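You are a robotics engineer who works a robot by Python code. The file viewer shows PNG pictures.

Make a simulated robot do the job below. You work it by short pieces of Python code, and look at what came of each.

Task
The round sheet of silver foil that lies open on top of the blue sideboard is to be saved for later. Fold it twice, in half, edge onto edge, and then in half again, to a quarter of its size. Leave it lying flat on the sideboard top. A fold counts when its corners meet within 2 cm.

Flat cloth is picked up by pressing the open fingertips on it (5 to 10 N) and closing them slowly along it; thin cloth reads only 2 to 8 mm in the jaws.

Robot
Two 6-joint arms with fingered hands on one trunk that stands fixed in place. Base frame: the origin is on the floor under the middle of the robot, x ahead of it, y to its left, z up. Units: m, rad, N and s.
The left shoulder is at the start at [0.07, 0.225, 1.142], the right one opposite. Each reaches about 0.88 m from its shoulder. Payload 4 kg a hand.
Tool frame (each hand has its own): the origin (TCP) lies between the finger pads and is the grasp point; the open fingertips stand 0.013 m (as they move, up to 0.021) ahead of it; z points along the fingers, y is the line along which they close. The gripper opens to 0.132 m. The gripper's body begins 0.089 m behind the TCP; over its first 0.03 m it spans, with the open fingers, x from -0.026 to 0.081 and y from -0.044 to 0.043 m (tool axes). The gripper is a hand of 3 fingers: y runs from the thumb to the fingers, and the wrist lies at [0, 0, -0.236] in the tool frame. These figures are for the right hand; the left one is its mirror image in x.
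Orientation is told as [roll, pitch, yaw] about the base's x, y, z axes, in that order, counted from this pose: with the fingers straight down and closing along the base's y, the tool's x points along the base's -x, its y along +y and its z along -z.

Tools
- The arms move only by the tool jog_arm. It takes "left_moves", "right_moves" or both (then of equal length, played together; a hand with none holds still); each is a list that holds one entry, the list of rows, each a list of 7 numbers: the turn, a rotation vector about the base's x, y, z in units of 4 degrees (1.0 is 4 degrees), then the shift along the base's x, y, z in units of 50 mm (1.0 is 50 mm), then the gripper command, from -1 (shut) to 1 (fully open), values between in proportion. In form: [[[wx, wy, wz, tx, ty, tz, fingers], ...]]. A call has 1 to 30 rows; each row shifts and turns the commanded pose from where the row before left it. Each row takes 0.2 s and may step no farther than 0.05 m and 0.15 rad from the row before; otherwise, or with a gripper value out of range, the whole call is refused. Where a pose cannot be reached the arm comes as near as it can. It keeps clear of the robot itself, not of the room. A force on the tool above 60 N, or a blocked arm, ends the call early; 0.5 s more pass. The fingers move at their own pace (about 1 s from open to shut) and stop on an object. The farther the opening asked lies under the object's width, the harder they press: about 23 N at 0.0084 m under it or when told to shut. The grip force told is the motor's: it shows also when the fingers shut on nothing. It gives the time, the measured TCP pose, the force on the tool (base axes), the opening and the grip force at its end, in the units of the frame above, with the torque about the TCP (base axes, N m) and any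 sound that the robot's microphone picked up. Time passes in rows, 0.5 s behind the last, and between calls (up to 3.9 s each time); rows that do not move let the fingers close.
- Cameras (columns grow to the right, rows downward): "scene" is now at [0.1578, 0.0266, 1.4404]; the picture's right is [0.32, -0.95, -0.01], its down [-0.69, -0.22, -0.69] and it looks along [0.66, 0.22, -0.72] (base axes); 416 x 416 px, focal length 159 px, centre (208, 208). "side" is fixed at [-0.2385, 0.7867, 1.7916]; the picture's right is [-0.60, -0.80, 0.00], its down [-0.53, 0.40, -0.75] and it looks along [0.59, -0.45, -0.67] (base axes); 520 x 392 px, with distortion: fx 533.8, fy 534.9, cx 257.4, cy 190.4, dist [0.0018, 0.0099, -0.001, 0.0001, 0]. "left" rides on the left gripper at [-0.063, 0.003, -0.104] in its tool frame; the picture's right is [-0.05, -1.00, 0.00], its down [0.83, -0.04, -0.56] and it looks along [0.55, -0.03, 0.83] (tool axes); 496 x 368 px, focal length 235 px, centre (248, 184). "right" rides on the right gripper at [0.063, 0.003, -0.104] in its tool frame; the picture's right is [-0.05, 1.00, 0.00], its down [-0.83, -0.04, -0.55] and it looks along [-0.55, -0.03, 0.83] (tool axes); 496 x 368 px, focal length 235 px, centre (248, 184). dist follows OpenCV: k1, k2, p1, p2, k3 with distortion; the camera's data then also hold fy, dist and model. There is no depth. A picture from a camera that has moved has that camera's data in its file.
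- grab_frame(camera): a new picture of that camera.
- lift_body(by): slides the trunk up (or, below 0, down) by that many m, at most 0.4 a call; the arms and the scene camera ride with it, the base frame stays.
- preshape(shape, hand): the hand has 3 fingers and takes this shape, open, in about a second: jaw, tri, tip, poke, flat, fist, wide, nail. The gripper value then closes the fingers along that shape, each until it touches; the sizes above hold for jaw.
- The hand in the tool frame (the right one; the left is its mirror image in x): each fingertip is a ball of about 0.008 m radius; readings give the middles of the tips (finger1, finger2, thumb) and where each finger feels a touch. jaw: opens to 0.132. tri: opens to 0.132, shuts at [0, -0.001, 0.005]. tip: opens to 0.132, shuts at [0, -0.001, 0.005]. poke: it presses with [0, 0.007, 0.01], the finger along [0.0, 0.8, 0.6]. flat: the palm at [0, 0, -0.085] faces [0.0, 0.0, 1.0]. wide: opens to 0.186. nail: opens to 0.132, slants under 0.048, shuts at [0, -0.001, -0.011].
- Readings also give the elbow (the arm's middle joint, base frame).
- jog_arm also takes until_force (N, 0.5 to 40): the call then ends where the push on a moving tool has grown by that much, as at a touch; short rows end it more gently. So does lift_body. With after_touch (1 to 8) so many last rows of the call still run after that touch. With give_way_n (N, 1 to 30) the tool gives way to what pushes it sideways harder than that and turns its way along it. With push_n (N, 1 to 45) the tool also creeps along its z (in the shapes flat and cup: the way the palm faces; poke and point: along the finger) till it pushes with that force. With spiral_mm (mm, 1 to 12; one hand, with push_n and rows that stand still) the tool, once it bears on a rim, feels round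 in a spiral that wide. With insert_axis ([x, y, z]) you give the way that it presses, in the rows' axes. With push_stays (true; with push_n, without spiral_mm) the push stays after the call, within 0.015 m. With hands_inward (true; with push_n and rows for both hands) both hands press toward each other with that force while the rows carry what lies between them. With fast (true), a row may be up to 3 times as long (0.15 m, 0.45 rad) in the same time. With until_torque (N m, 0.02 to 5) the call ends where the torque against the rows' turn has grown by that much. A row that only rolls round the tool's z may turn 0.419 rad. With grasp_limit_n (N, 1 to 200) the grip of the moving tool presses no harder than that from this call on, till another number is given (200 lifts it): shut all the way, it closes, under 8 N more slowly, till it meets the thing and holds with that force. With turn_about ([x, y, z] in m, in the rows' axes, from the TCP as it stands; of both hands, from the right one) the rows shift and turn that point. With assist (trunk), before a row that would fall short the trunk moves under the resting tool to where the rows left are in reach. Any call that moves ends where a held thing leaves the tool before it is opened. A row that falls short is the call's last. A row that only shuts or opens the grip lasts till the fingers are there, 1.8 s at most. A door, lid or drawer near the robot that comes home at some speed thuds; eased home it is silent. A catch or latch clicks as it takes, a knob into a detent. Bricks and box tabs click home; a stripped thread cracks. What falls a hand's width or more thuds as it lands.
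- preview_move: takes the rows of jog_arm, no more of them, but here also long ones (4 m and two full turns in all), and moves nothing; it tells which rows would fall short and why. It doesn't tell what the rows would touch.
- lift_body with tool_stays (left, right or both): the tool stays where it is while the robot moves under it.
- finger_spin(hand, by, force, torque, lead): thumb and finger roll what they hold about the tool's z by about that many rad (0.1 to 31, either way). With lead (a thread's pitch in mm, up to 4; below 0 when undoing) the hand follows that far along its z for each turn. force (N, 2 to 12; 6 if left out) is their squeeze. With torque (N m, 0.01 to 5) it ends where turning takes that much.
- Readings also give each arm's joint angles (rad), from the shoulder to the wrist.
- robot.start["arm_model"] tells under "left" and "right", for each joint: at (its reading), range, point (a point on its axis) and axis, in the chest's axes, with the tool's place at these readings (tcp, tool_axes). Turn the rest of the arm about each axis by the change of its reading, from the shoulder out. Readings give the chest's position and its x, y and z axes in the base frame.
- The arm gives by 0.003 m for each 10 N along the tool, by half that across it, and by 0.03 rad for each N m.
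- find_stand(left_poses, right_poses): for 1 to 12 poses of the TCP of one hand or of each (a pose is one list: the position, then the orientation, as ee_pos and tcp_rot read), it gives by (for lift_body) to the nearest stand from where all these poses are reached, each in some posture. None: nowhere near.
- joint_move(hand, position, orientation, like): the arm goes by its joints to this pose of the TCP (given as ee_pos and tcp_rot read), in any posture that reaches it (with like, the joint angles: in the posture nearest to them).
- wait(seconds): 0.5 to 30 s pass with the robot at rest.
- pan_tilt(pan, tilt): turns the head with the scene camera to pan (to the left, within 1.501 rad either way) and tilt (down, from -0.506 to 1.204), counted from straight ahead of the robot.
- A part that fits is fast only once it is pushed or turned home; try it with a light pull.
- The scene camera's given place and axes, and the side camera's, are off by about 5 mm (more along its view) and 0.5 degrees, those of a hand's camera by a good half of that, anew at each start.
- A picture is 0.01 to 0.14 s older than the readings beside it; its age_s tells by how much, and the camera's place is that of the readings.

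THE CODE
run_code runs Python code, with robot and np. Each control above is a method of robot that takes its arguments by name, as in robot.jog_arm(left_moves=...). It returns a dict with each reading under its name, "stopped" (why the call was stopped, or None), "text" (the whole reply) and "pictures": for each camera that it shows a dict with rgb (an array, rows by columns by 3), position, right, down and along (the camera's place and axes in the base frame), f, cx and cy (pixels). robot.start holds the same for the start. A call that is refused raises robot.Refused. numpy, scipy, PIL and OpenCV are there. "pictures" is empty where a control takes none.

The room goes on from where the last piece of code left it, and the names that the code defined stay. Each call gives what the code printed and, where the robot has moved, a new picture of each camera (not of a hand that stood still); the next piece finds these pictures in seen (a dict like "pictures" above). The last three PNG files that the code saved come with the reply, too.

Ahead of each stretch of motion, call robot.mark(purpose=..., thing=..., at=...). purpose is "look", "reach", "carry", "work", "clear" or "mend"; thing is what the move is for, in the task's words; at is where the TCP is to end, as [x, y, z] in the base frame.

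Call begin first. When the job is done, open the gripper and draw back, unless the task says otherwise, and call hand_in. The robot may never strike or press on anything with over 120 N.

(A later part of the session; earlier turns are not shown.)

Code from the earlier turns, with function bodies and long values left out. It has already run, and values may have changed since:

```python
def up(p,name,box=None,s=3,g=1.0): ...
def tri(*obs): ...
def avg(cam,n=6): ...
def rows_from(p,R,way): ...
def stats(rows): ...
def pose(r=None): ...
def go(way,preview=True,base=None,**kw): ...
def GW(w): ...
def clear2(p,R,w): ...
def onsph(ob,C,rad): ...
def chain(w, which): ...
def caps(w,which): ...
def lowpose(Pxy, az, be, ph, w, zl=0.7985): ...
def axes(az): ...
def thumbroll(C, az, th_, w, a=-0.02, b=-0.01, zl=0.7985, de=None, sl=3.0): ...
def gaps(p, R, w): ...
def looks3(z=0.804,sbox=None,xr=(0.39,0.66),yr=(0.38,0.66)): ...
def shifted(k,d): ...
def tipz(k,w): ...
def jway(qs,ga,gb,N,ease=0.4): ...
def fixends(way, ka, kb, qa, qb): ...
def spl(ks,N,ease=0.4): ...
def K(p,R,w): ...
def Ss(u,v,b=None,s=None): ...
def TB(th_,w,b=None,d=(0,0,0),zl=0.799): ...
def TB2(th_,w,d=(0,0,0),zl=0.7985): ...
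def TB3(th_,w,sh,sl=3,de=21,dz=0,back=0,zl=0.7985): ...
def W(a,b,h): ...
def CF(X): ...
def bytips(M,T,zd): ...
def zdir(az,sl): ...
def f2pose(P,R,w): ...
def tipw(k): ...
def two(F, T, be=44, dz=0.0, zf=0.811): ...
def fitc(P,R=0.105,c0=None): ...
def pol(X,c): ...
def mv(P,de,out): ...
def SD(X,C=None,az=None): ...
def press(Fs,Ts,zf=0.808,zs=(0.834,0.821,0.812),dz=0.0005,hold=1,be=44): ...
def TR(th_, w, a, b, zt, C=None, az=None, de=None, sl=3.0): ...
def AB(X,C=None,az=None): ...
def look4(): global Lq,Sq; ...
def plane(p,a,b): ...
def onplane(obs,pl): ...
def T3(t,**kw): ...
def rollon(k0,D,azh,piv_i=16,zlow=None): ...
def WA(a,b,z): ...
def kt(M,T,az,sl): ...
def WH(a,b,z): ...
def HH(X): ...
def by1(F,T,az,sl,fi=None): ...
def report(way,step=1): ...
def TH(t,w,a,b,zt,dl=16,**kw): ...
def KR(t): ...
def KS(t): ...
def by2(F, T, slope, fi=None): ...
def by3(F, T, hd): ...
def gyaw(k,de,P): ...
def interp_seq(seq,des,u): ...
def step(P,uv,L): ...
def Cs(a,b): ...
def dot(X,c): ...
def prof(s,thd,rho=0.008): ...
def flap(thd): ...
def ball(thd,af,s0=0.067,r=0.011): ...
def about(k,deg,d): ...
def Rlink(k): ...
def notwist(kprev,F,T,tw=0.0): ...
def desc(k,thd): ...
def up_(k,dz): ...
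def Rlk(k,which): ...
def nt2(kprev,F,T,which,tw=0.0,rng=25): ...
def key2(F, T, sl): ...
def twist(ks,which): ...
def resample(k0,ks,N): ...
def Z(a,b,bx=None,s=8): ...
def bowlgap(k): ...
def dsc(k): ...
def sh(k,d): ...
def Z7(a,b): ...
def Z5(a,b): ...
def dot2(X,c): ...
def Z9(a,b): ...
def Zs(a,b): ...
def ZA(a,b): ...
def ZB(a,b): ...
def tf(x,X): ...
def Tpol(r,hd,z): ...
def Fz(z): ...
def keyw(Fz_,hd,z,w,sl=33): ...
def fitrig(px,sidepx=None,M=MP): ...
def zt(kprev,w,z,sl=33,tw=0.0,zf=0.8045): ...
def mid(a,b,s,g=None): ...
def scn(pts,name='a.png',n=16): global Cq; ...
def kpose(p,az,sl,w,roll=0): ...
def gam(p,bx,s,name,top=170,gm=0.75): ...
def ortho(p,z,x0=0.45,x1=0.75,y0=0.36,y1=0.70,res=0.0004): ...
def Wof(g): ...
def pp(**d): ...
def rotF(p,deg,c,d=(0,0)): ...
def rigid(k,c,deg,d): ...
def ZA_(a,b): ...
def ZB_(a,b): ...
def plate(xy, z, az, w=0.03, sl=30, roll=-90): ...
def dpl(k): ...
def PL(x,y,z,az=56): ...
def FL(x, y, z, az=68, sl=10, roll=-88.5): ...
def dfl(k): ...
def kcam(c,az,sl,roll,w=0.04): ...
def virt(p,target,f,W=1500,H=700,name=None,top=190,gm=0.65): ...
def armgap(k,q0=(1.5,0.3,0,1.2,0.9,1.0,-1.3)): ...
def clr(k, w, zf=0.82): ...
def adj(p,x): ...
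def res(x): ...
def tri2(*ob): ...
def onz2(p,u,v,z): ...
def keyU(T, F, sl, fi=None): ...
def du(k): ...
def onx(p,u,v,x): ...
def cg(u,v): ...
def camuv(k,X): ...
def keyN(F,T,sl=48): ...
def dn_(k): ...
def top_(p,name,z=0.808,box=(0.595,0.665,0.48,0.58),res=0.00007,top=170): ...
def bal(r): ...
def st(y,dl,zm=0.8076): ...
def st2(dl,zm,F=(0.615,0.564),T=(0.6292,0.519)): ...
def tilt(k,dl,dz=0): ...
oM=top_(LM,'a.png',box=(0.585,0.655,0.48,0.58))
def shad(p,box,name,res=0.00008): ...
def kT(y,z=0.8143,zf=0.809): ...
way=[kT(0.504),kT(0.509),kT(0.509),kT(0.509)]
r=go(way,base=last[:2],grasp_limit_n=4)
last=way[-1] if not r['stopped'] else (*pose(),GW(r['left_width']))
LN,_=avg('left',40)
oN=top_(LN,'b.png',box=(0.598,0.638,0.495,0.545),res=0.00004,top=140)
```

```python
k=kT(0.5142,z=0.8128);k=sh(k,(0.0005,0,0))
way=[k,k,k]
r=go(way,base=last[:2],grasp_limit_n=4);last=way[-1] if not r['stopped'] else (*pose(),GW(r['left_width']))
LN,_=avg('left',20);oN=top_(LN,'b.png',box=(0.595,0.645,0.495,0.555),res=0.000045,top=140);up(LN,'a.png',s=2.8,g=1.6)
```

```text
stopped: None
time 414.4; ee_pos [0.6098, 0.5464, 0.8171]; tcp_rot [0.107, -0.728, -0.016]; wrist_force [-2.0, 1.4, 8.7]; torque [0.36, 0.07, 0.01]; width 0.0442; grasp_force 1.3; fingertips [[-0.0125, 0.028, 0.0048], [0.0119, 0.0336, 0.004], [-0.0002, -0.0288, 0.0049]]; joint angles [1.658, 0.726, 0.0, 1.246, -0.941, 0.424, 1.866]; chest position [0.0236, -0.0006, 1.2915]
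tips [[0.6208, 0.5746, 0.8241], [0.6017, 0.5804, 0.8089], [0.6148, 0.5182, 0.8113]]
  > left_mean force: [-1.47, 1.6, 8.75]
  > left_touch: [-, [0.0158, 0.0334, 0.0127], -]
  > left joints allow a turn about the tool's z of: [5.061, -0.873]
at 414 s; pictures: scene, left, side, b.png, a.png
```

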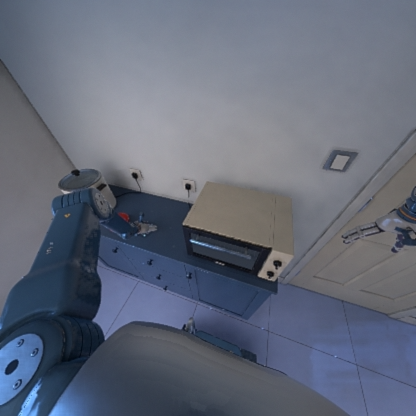

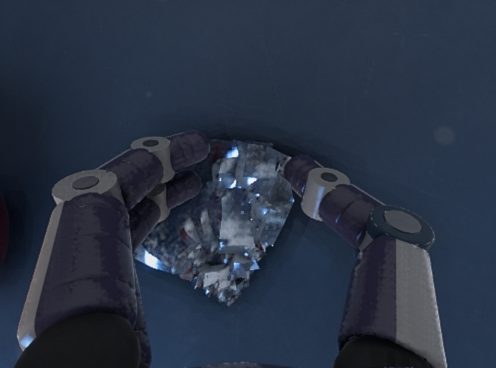

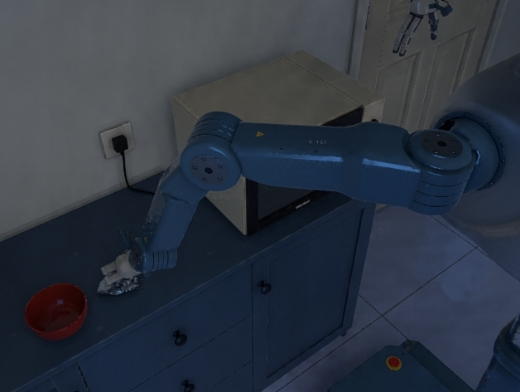

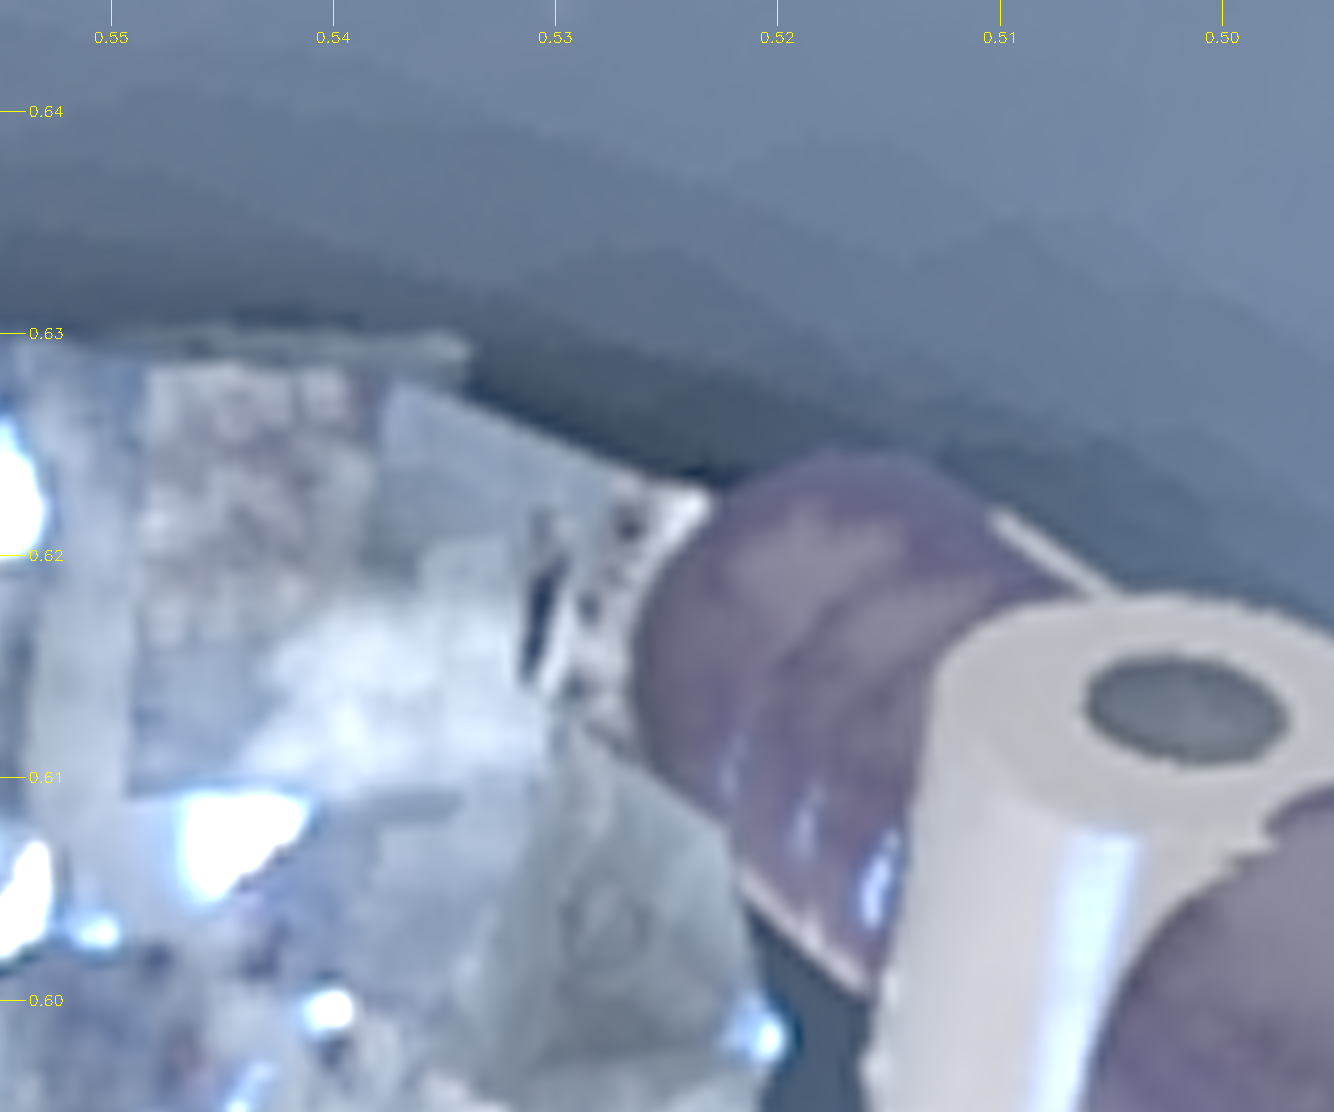

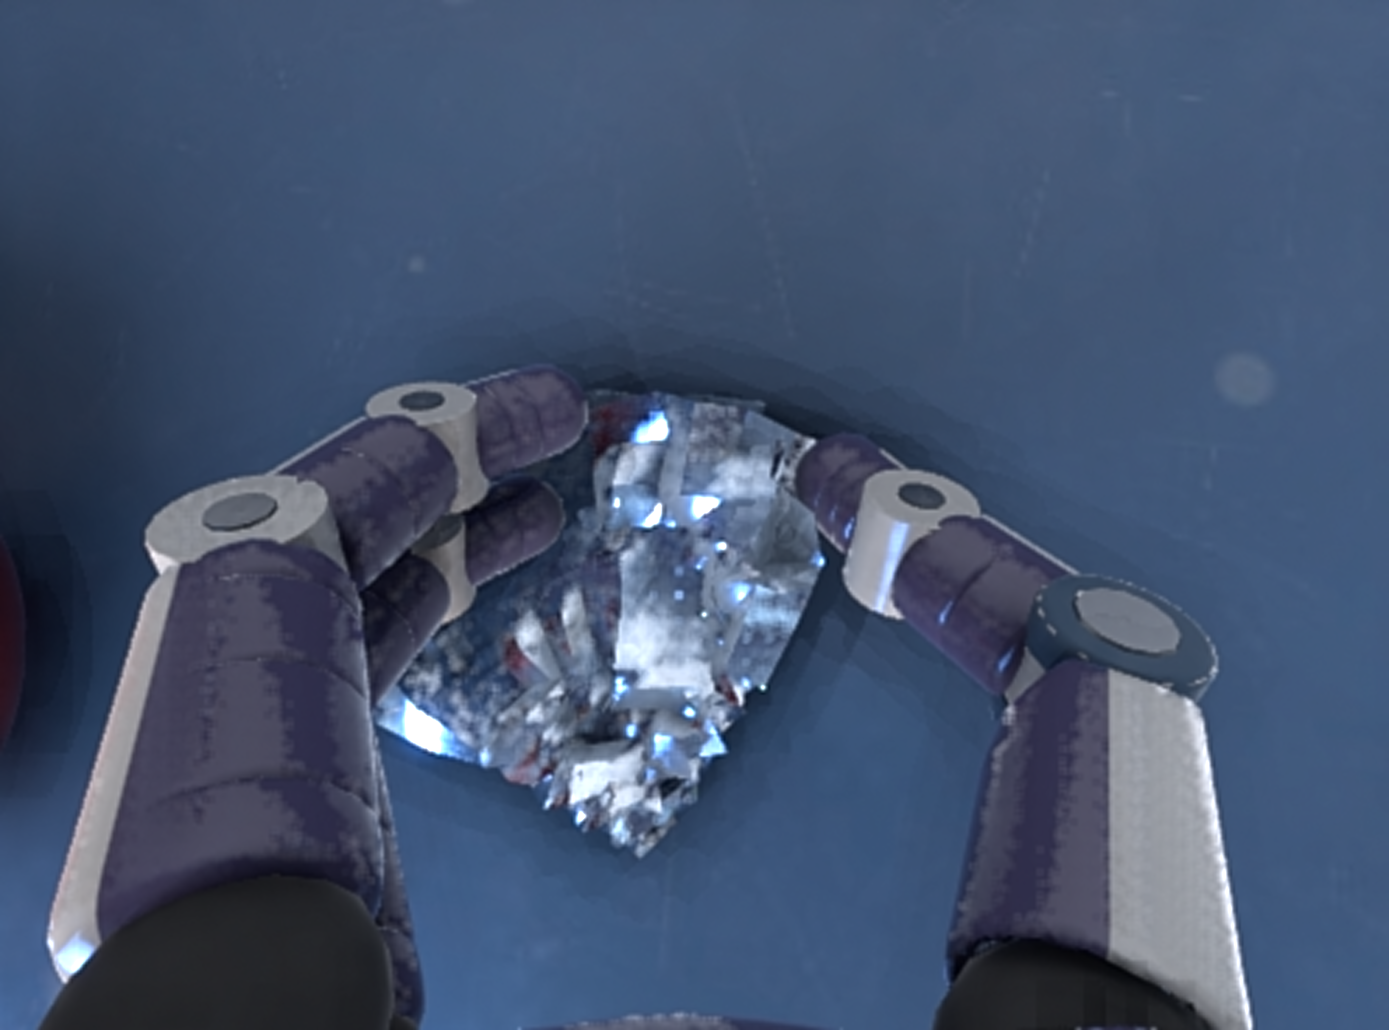

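```python
robot.mark(purpose="clear",thing="flap corner of the folded foil",at=kT(0.497)[0].tolist())
way=[kT(0.509,z=0.813),kT(0.503,z=0.8135),kT(0.497,z=0.8145),kT(0.497,z=0.8145)]
r=go(way,base=last[:2]);last=way[-1] if not r['stopped'] else (*pose(),GW(r['left_width']))
LN,_=avg('left',30);oN=top_(LN,'b.png',box=(0.595,0.645,0.495,0.555),res=0.000045,top=140);shad(LN,(0.58,0.665,0.46,0.58),'a.png')
```

```text
stopped: None
time 415.5; ee_pos [0.6107, 0.5369, 0.8181]; tcp_rot [0.059, -0.729, 0.037]; wrist_force [-1.4, -1.0, 10.5]; torque [0.44, 0.11, 0.09]; width 0.0646; grasp_force 0.1; fingertips [[-0.0117, 0.0397, 0.0052], [0.0122, 0.0425, 0.0047], [0.0001, -0.0414, 0.0036]]; joint angles [1.67, 0.719, 0.0, 1.267, -0.932, 0.426, 1.897]; chest position [0.0236, -0.001, 1.2915]
tips [[0.6198, 0.5772, 0.8238], [0.6015, 0.5793, 0.8083], [0.6162, 0.496, 0.8135]]
  > left_touch: [-, [0.0155, 0.0428, 0.0135], -]
  > left joints allow a turn about the tool's z of: [5.061, -0.873]
at 416 s; pictures: scene, left, side, b.png, a.png
```

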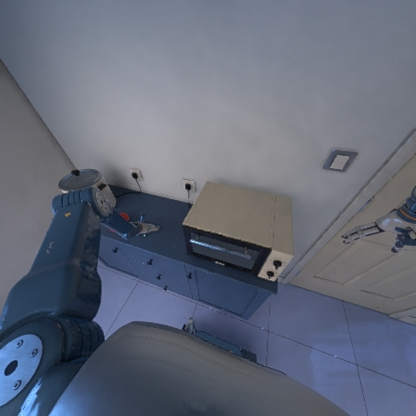

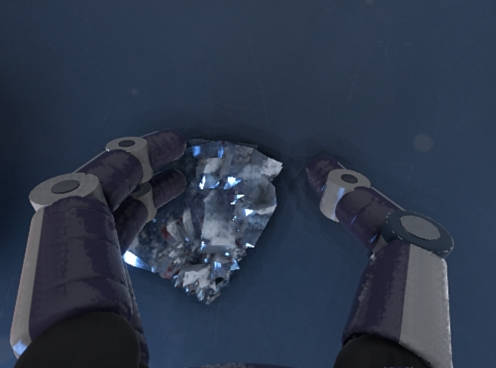

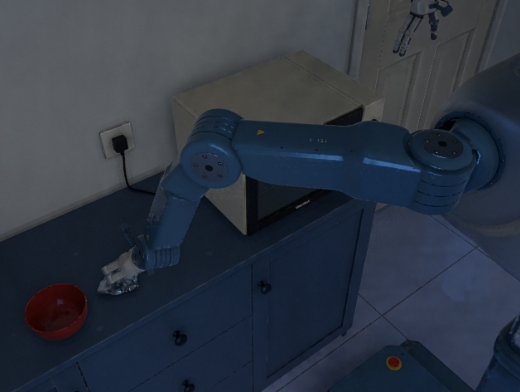

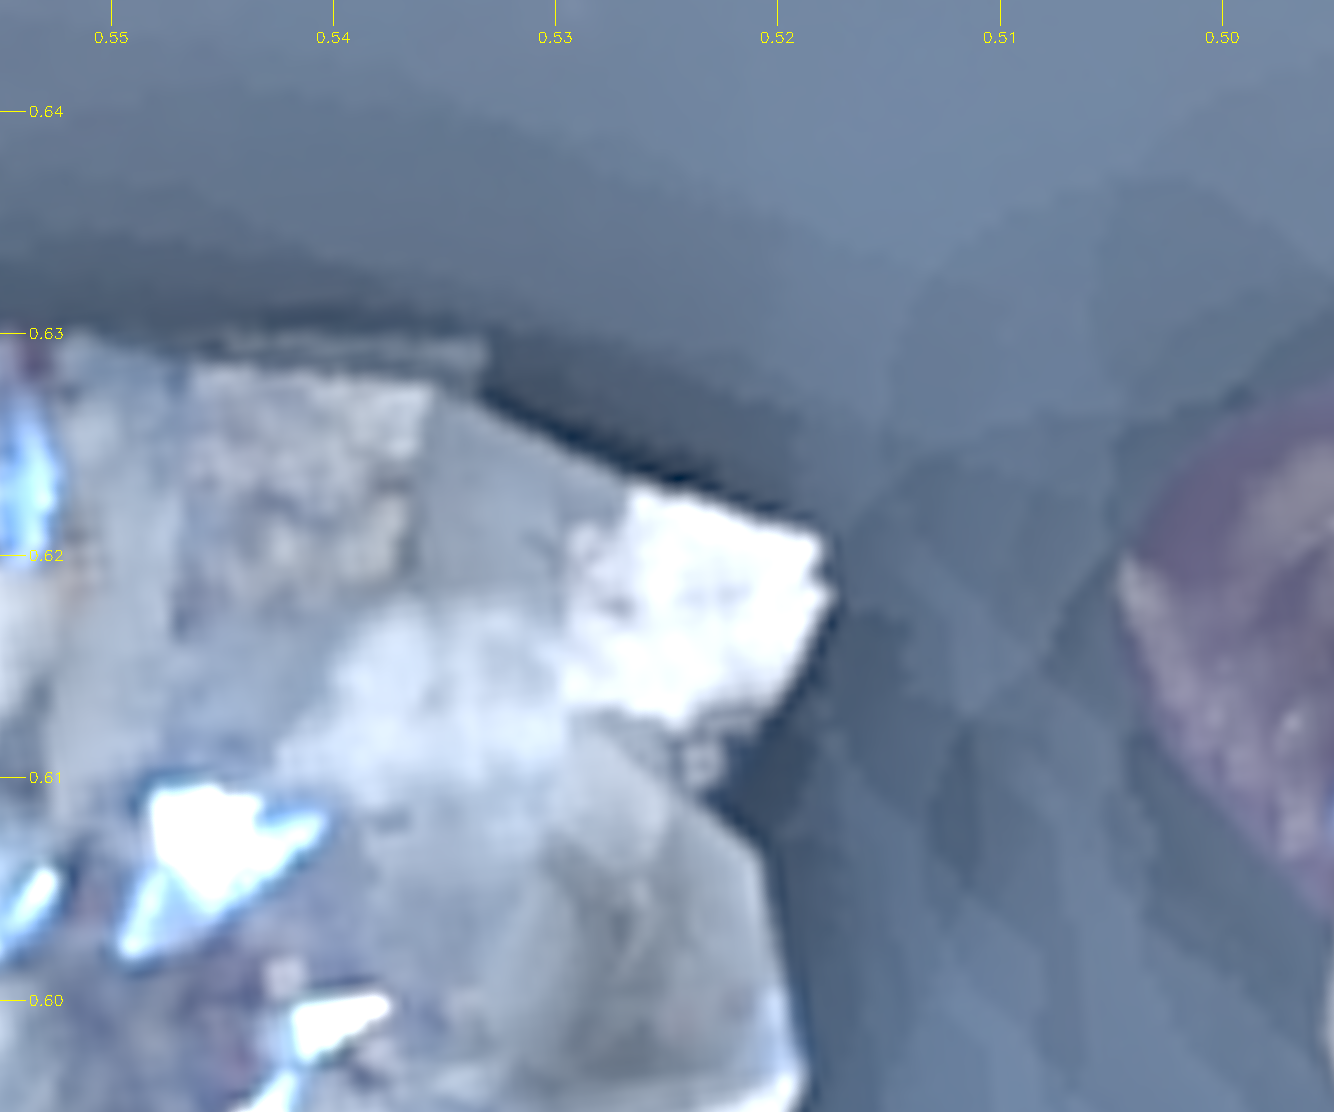

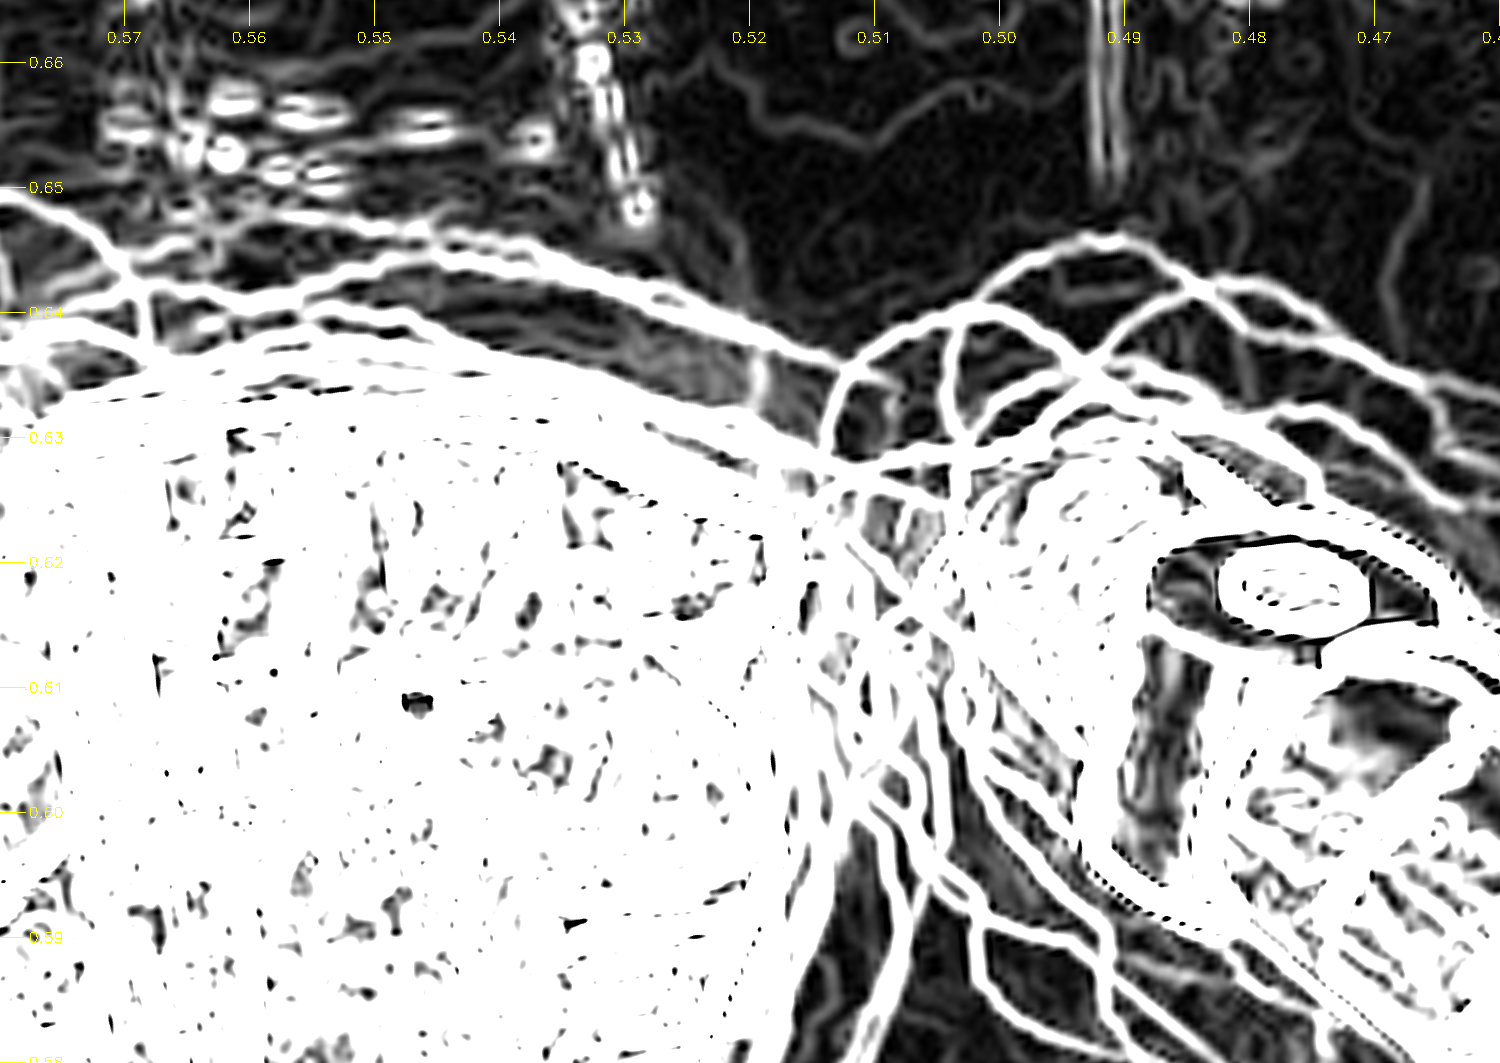

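```python
def kT2(y,z,x=0.6152): return keyN((0.602,0.578,0.809),(x,y,z))
robot.mark(purpose="mend",thing="nudge the flap's corner onto the lower corner",at=kT2(0.52,0.813)[0].tolist())
way=[kT2(0.502,0.8165,0.616),kT2(0.507,0.8165,0.6158),kT2(0.5115,0.8152,0.6155),kT2(0.516,0.8135),kT2(0.5205,0.813),kT2(0.5205,0.813),kT2(0.5205,0.813)]
print([round(Wof(k[2]),4) for k in way])
r=go(way,base=last[:2],grasp_limit_n=4);last=way[-1] if not r['stopped'] else (*pose(),GW(r['left_width']))
LN,_=avg('left',20);oN=top_(LN,'b.png',box=(0.595,0.645,0.50,0.56),res=0.000045,top=140);up(LN,'a.png',s=2.8,g=1.6)
```

```text
[0.0597, 0.0547, 0.0501, 0.0454, 0.0409, 0.0409, 0.0409]
stopped: None
time 417.4; ee_pos [0.6101, 0.5501, 0.8183]; tcp_rot [0.113, -0.732, 0.006]; wrist_force [0.3, 2.4, 9.7]; torque [0.36, 0.06, 0.0]; width 0.0384; grasp_force 1.8; fingertips [[-0.0122, 0.0254, 0.0052], [0.0114, 0.0305, 0.0044], [0.0001, -0.0247, 0.0043]]; joint angles [1.66, 0.723, 0.0, 1.251, -0.88, 0.421, 1.829]; chest position [0.0237, -0.0005, 1.2915]
tips [[0.6206, 0.576, 0.8247], [0.6021, 0.5809, 0.81], [0.6149, 0.5261, 0.813]]
  > left_mean force: [-0.92, 1.01, 9.47]
  > left_touch: [-, [0.0165, 0.0301, 0.0143], -]
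  > left joints allow a turn about the tool's z of: [4.887, -1.047]
at 417 s; pictures: scene, left, side, b.png, a.png
```

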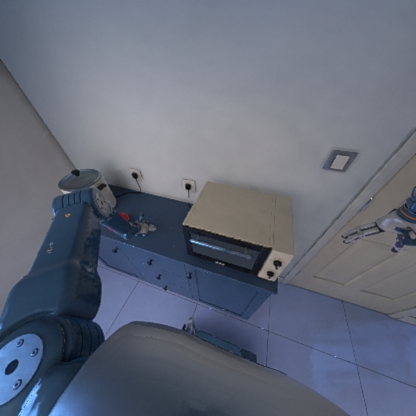

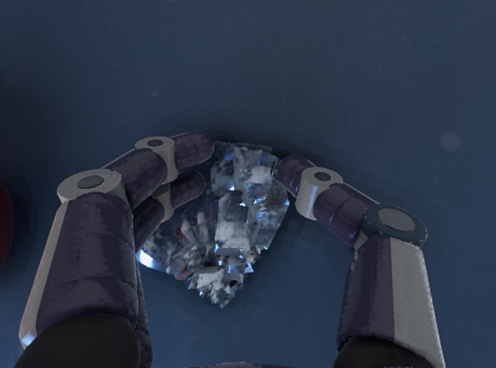

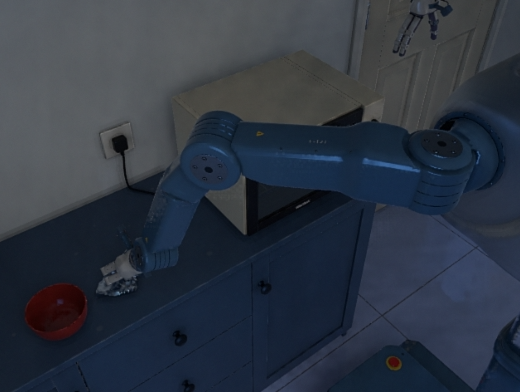

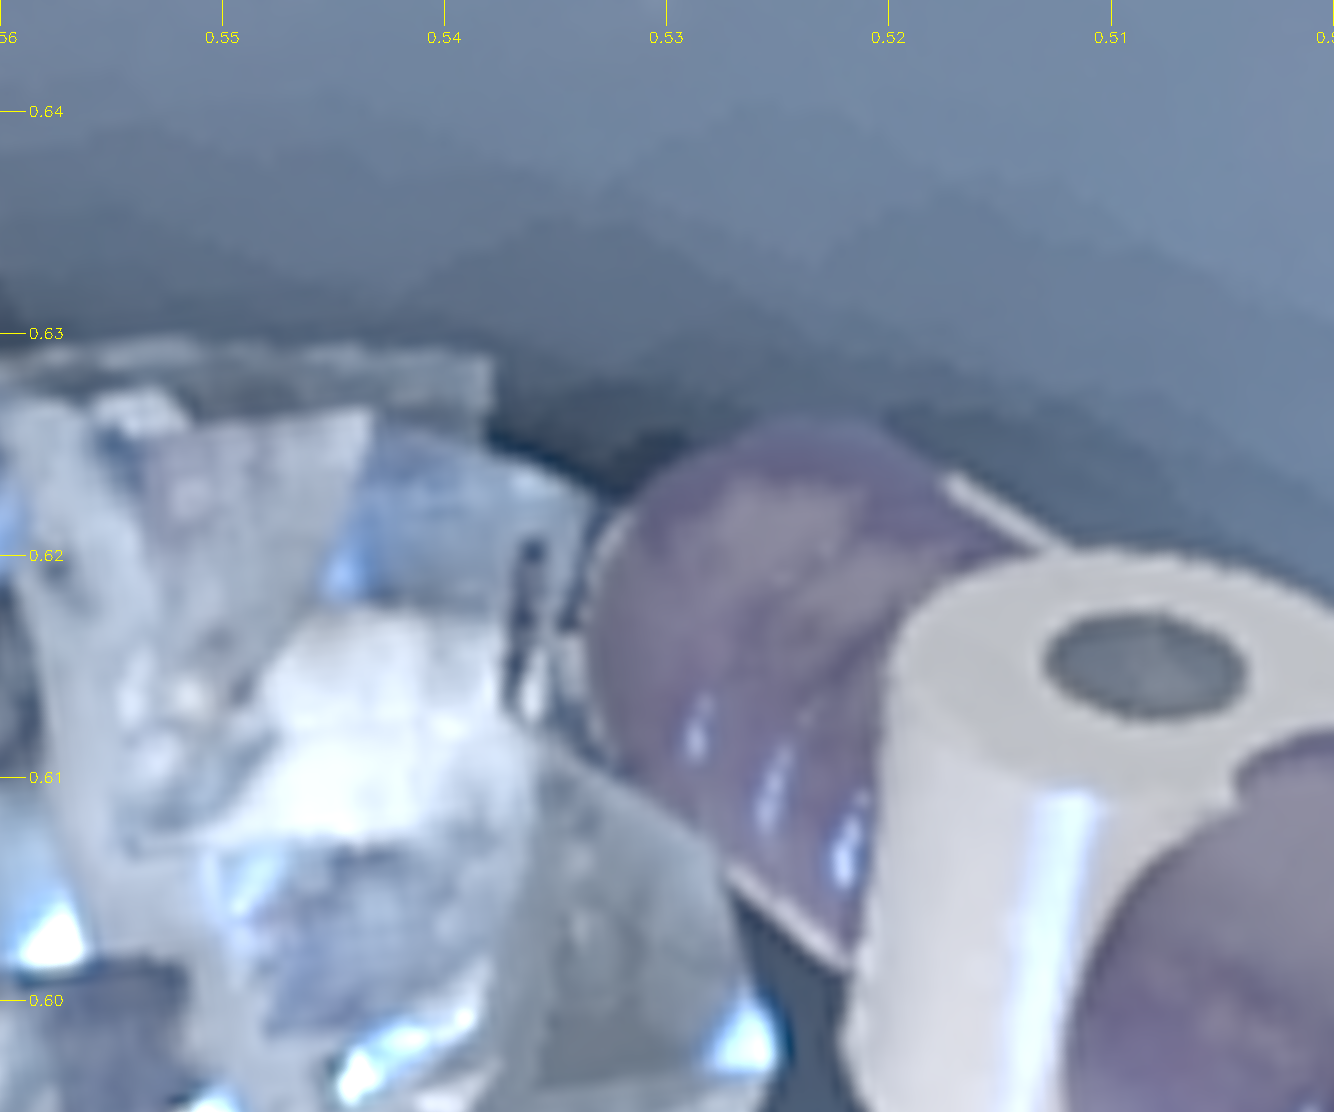

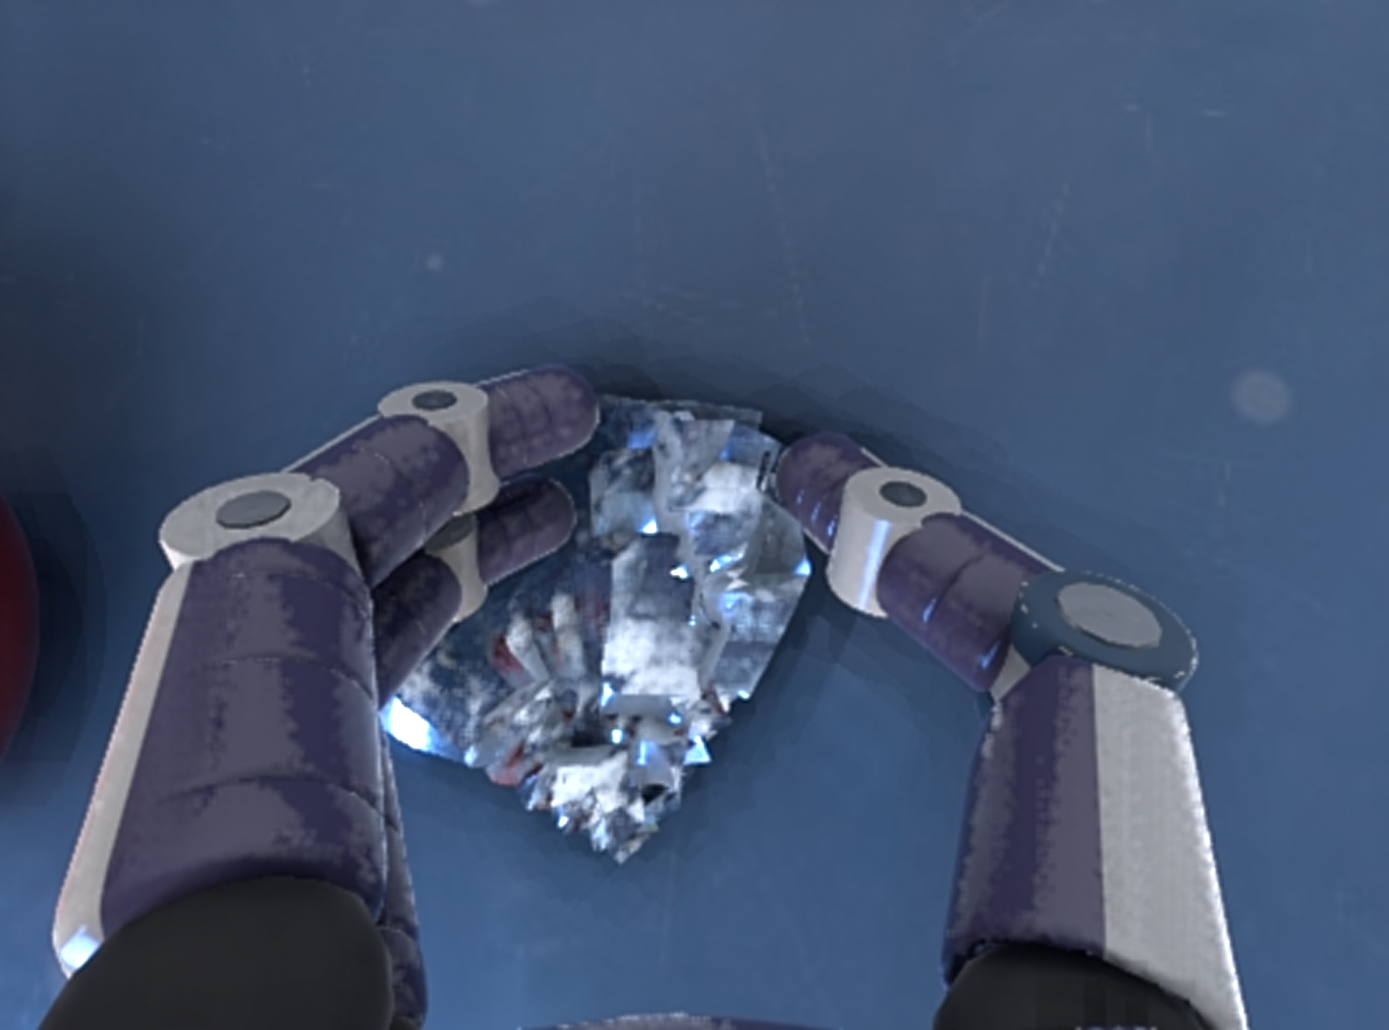

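```python
kup=up_(kT2(0.497,0.8145),0.026)
robot.mark(purpose="clear",thing="folded foil",at=kup[0].tolist())
way=[kT2(0.515,0.8135),kT2(0.508,0.814),kT2(0.502,0.8145),up_(kT2(0.497,0.8145),0.002)]+[up_(kT2(0.497,0.8145),d) for d in (0.005,0.009,0.014,0.02,0.026)]
r=go(way,base=last[:2]);last=way[-1] if not r['stopped'] else (*pose(),GW(r['left_width']))
LO,_=avg('left',30);oO=top_(LO,'b.png',box=(0.595,0.645,0.50,0.56),res=0.000045,top=140);up(LO,'a.png',s=2.8,g=1.6);shad(LO,(0.58,0.665,0.48,0.60),'c.png');print(LO['position'])
```

```text
stopped: None
time 419.7; ee_pos [0.611, 0.5377, 0.8426]; tcp_rot [0.043, -0.734, 0.029]; wrist_force [0.1, 0.1, 0.4]; torque [0.03, -0.03, 0.02]; width 0.0641; grasp_force 0.1; fingertips [[-0.0121, 0.0402, 0.0048], [0.012, 0.0405, 0.0068], [-0.0004, -0.0406, 0.004]]; joint angles [1.766, 0.775, 0.0, 1.335, -0.998, 0.394, 1.874]; chest position [0.0252, 0.0007, 1.2912]
tips [[0.6209, 0.5784, 0.8484], [0.6043, 0.5783, 0.8308], [0.6163, 0.4974, 0.8386]]
  > left joints allow a turn about the tool's z of: [4.887, -1.047]
[0.5868 0.5345 0.9621]
at 420 s; pictures: scene, left, side, b.png, a.png, c.png
```

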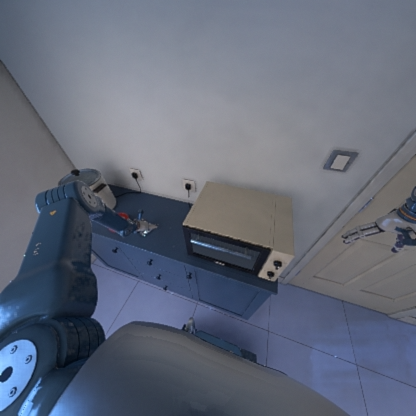

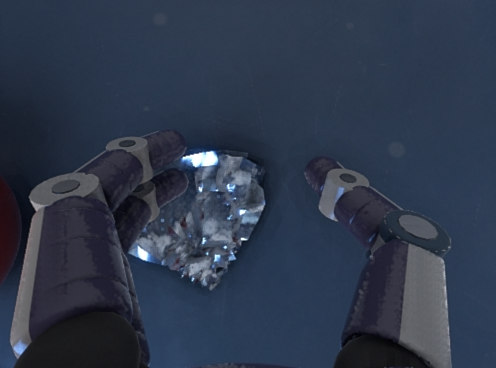

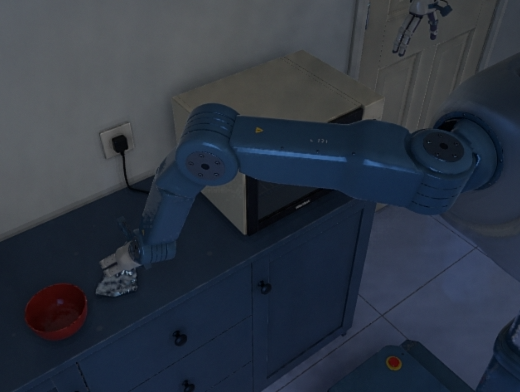

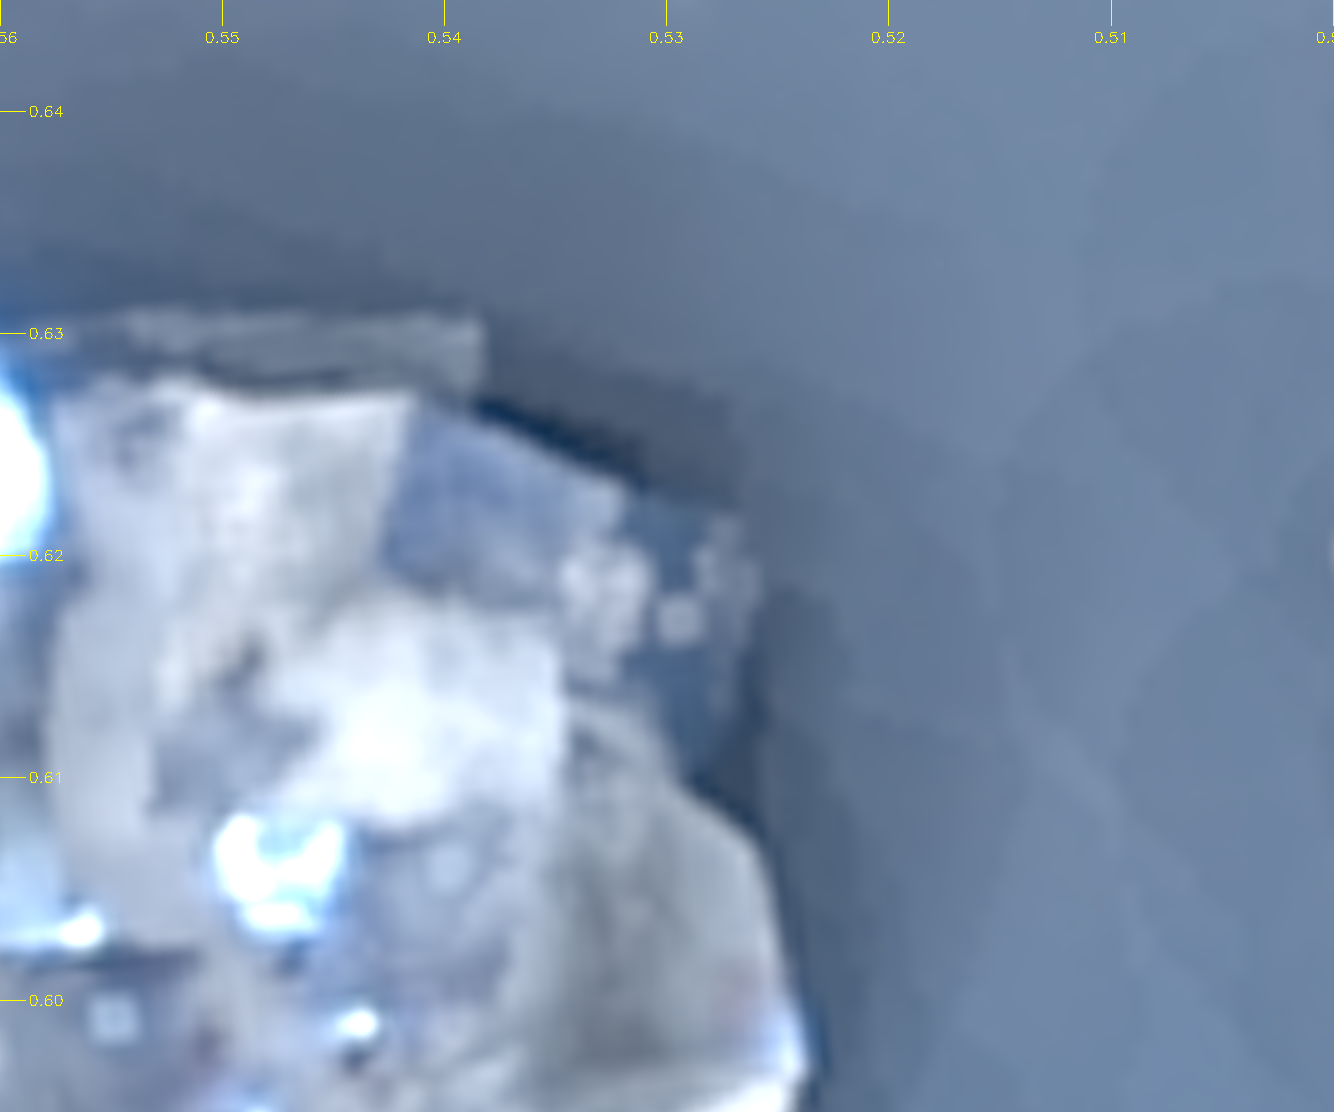

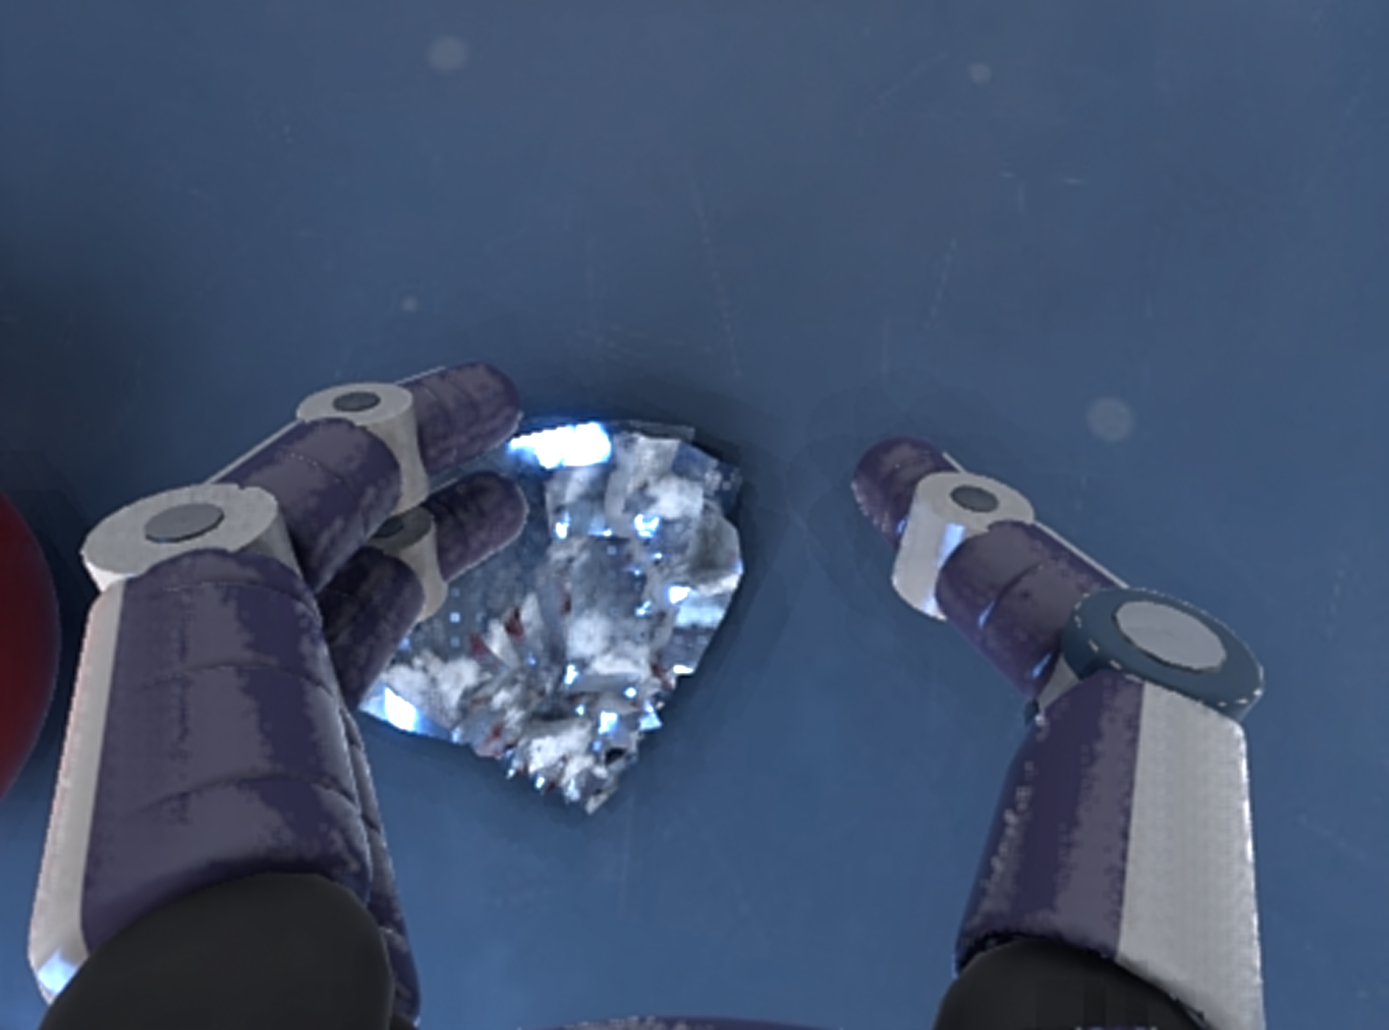

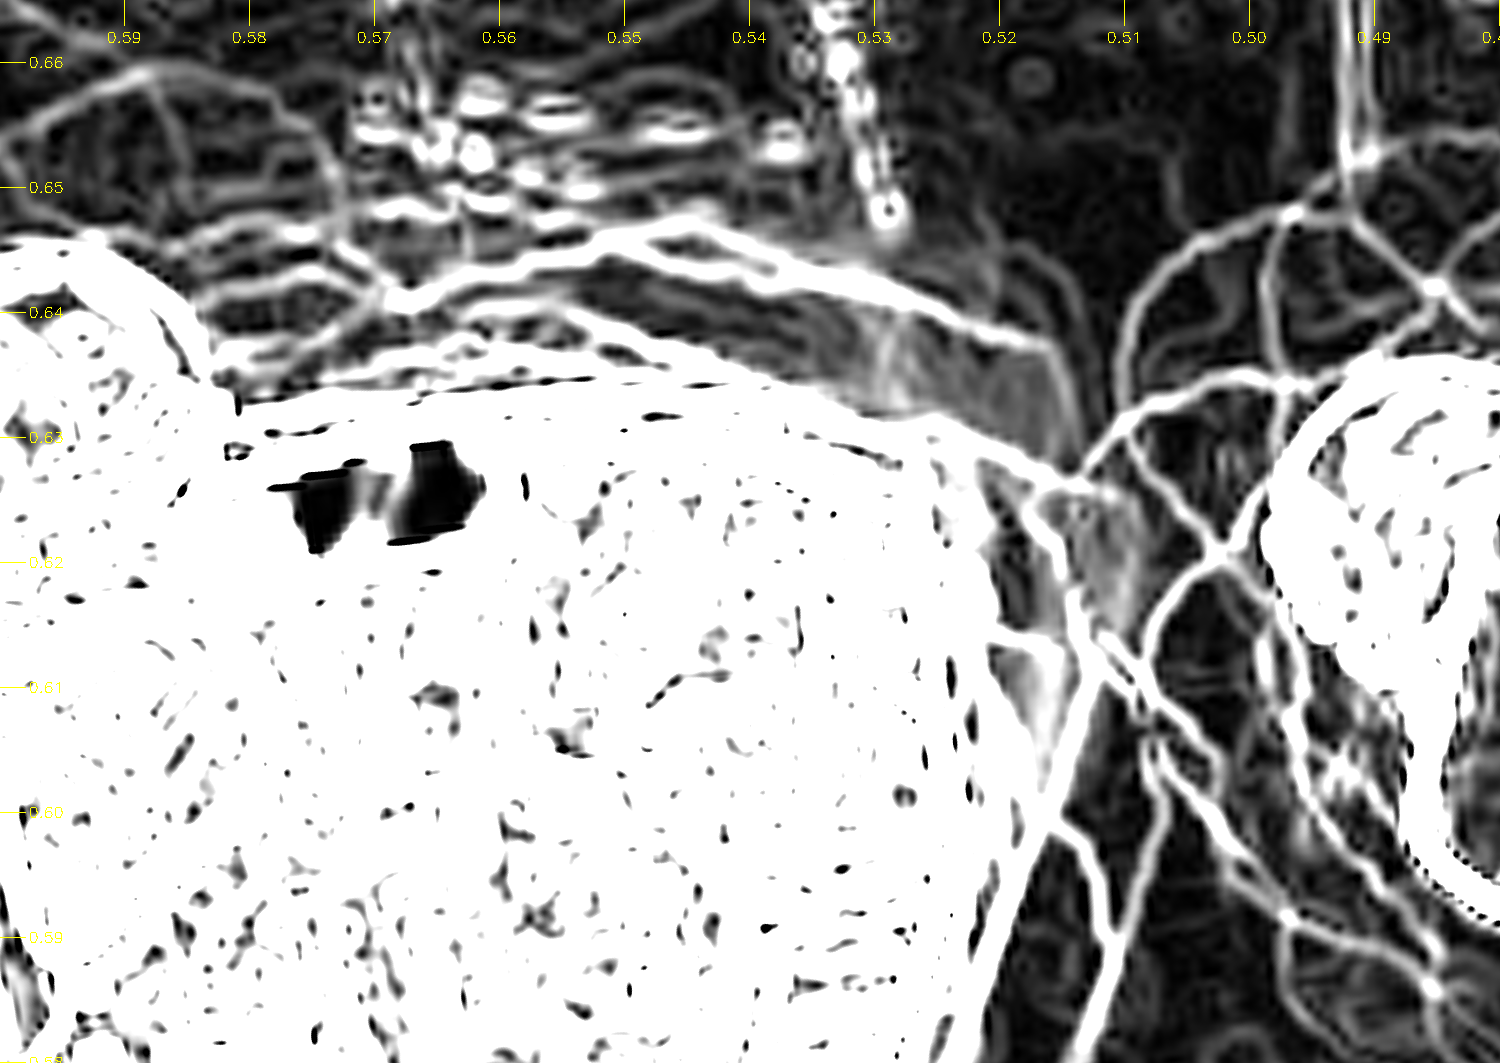

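```python
kS=kcam((0.622,0.43,0.892),54,24,128,w=0.03)
print(kS[0].round(3),armgap(kS,(1.6,0.3,0,1.1,0.9,0.9,-0.9)),gaps(kS[0],kS[1],0.03),clr(kS,0.03),[camuv(kS,np.array(X)) for X in ((0.622,0.526,0.81),(0.631,0.538,0.802),(0.545,0.555,0.805),(0.59,0.63,0.82))])
km=up_(mid(last,kS,0.5),0.022)
way=spl([last,km,kS],20)
print(stats(rows_from(*last[:2],way)),[min(clr(k,Wof(k[2]))) for k in way],min(gaps(k[0],k[1],0.04)[1] for k in way),min(bowlgap(k) for k in way))
```

```text
[0.645 0.549 0.883] (array([ 1.63,  0.35,  0.  ,  1.3 ,  0.71,  0.92, -0.89]), np.float64(0.0), np.float64(0.111)) ([0.083, 0.096, 0.063, 0.071, 0.046, 0.102], 0.058) [0.883, 0.896, 0.851] [[410.0, 86.0], [392.0, 77.0], [502.0, 218.0], [355.0, 189.0]]
n 20 max turn 0.107 max step 0.0052 [0.833, 0.835, 0.838, 0.84, 0.843, 0.846, 0.85, 0.853, 0.856, 0.859, 0.86, 0.86, 0.858, 0.857, 0.856, 0.855, 0.854, 0.853, 0.852, 0.851] 0.058 0.051
at 420 s; pictures: none, as the robot has not moved
```

```python
robot.mark(purpose="look",thing="corners of the folded foil",at=kS[0].tolist())
r=go(way[:11],base=last[:2]);last=way[10]
LP,_=avg('left',10);print(LP['position'])
r=go(way[11:],base=last[:2]);last=way[-1]
LQ,_=avg('left',16);print(LQ['position'])
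imP,oP,pP=virt(LP,(0.6,0.565,0.812),2000,H=1100,name='a.png',top=170,gm=0.55)
imQ,oQ,pQ=virt(LQ,(0.607,0.555,0.812),2100,H=1000,name='b.png',top=170,gm=0.55)
```

```text
stopped: None
time 422.3; ee_pos [0.6284, 0.5434, 0.8837]; tcp_rot [0.791, -0.083, -0.698]; wrist_force [-0.4, 1.3, -0.6]; torque [-0.01, 0.0, 0.01]; width 0.0306; grasp_force 0.0; fingertips [[-0.0121, 0.0241, 0.0055], [0.0136, 0.0239, 0.0054], [0.0001, -0.024, 0.0033]]; joint angles [1.857, 0.532, 0.0, 1.443, 0.611, 0.52, -0.332]; chest position [0.0256, 0.0006, 1.2912]
tips [[0.6502, 0.5523, 0.8979], [0.6304, 0.5686, 0.8957], [0.6202, 0.5313, 0.8644]]
  > left joints allow a turn about the tool's z of: [2.618, -3.316]
[0.6256 0.4508 0.9656]
stopped: None
time 424.5; ee_pos [0.6458, 0.5482, 0.8779]; tcp_rot [1.053, 0.598, -0.936]; wrist_force [0.9, -0.6, -0.2]; torque [0.01, 0.01, 0.04]; width 0.0306; grasp_force 0.0; fingertips [[-0.0125, 0.0231, 0.0047], [0.0121, 0.0224, 0.0048], [-0.0004, -0.0238, 0.0042]]; joint angles [1.616, 0.342, 0.0, 1.285, 0.719, 0.908, -0.895]; chest position [0.0256, 0.0008, 1.2912]
tips [[0.6703, 0.541, 0.8855], [0.6579, 0.5576, 0.8988], [0.6319, 0.5534, 0.8589]]
  > left joints allow a turn about the tool's z of: [1.92, -3.84]
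[0.6226 0.429  0.8886]
at 425 s; pictures: scene, left, side, a.png, b.png
```

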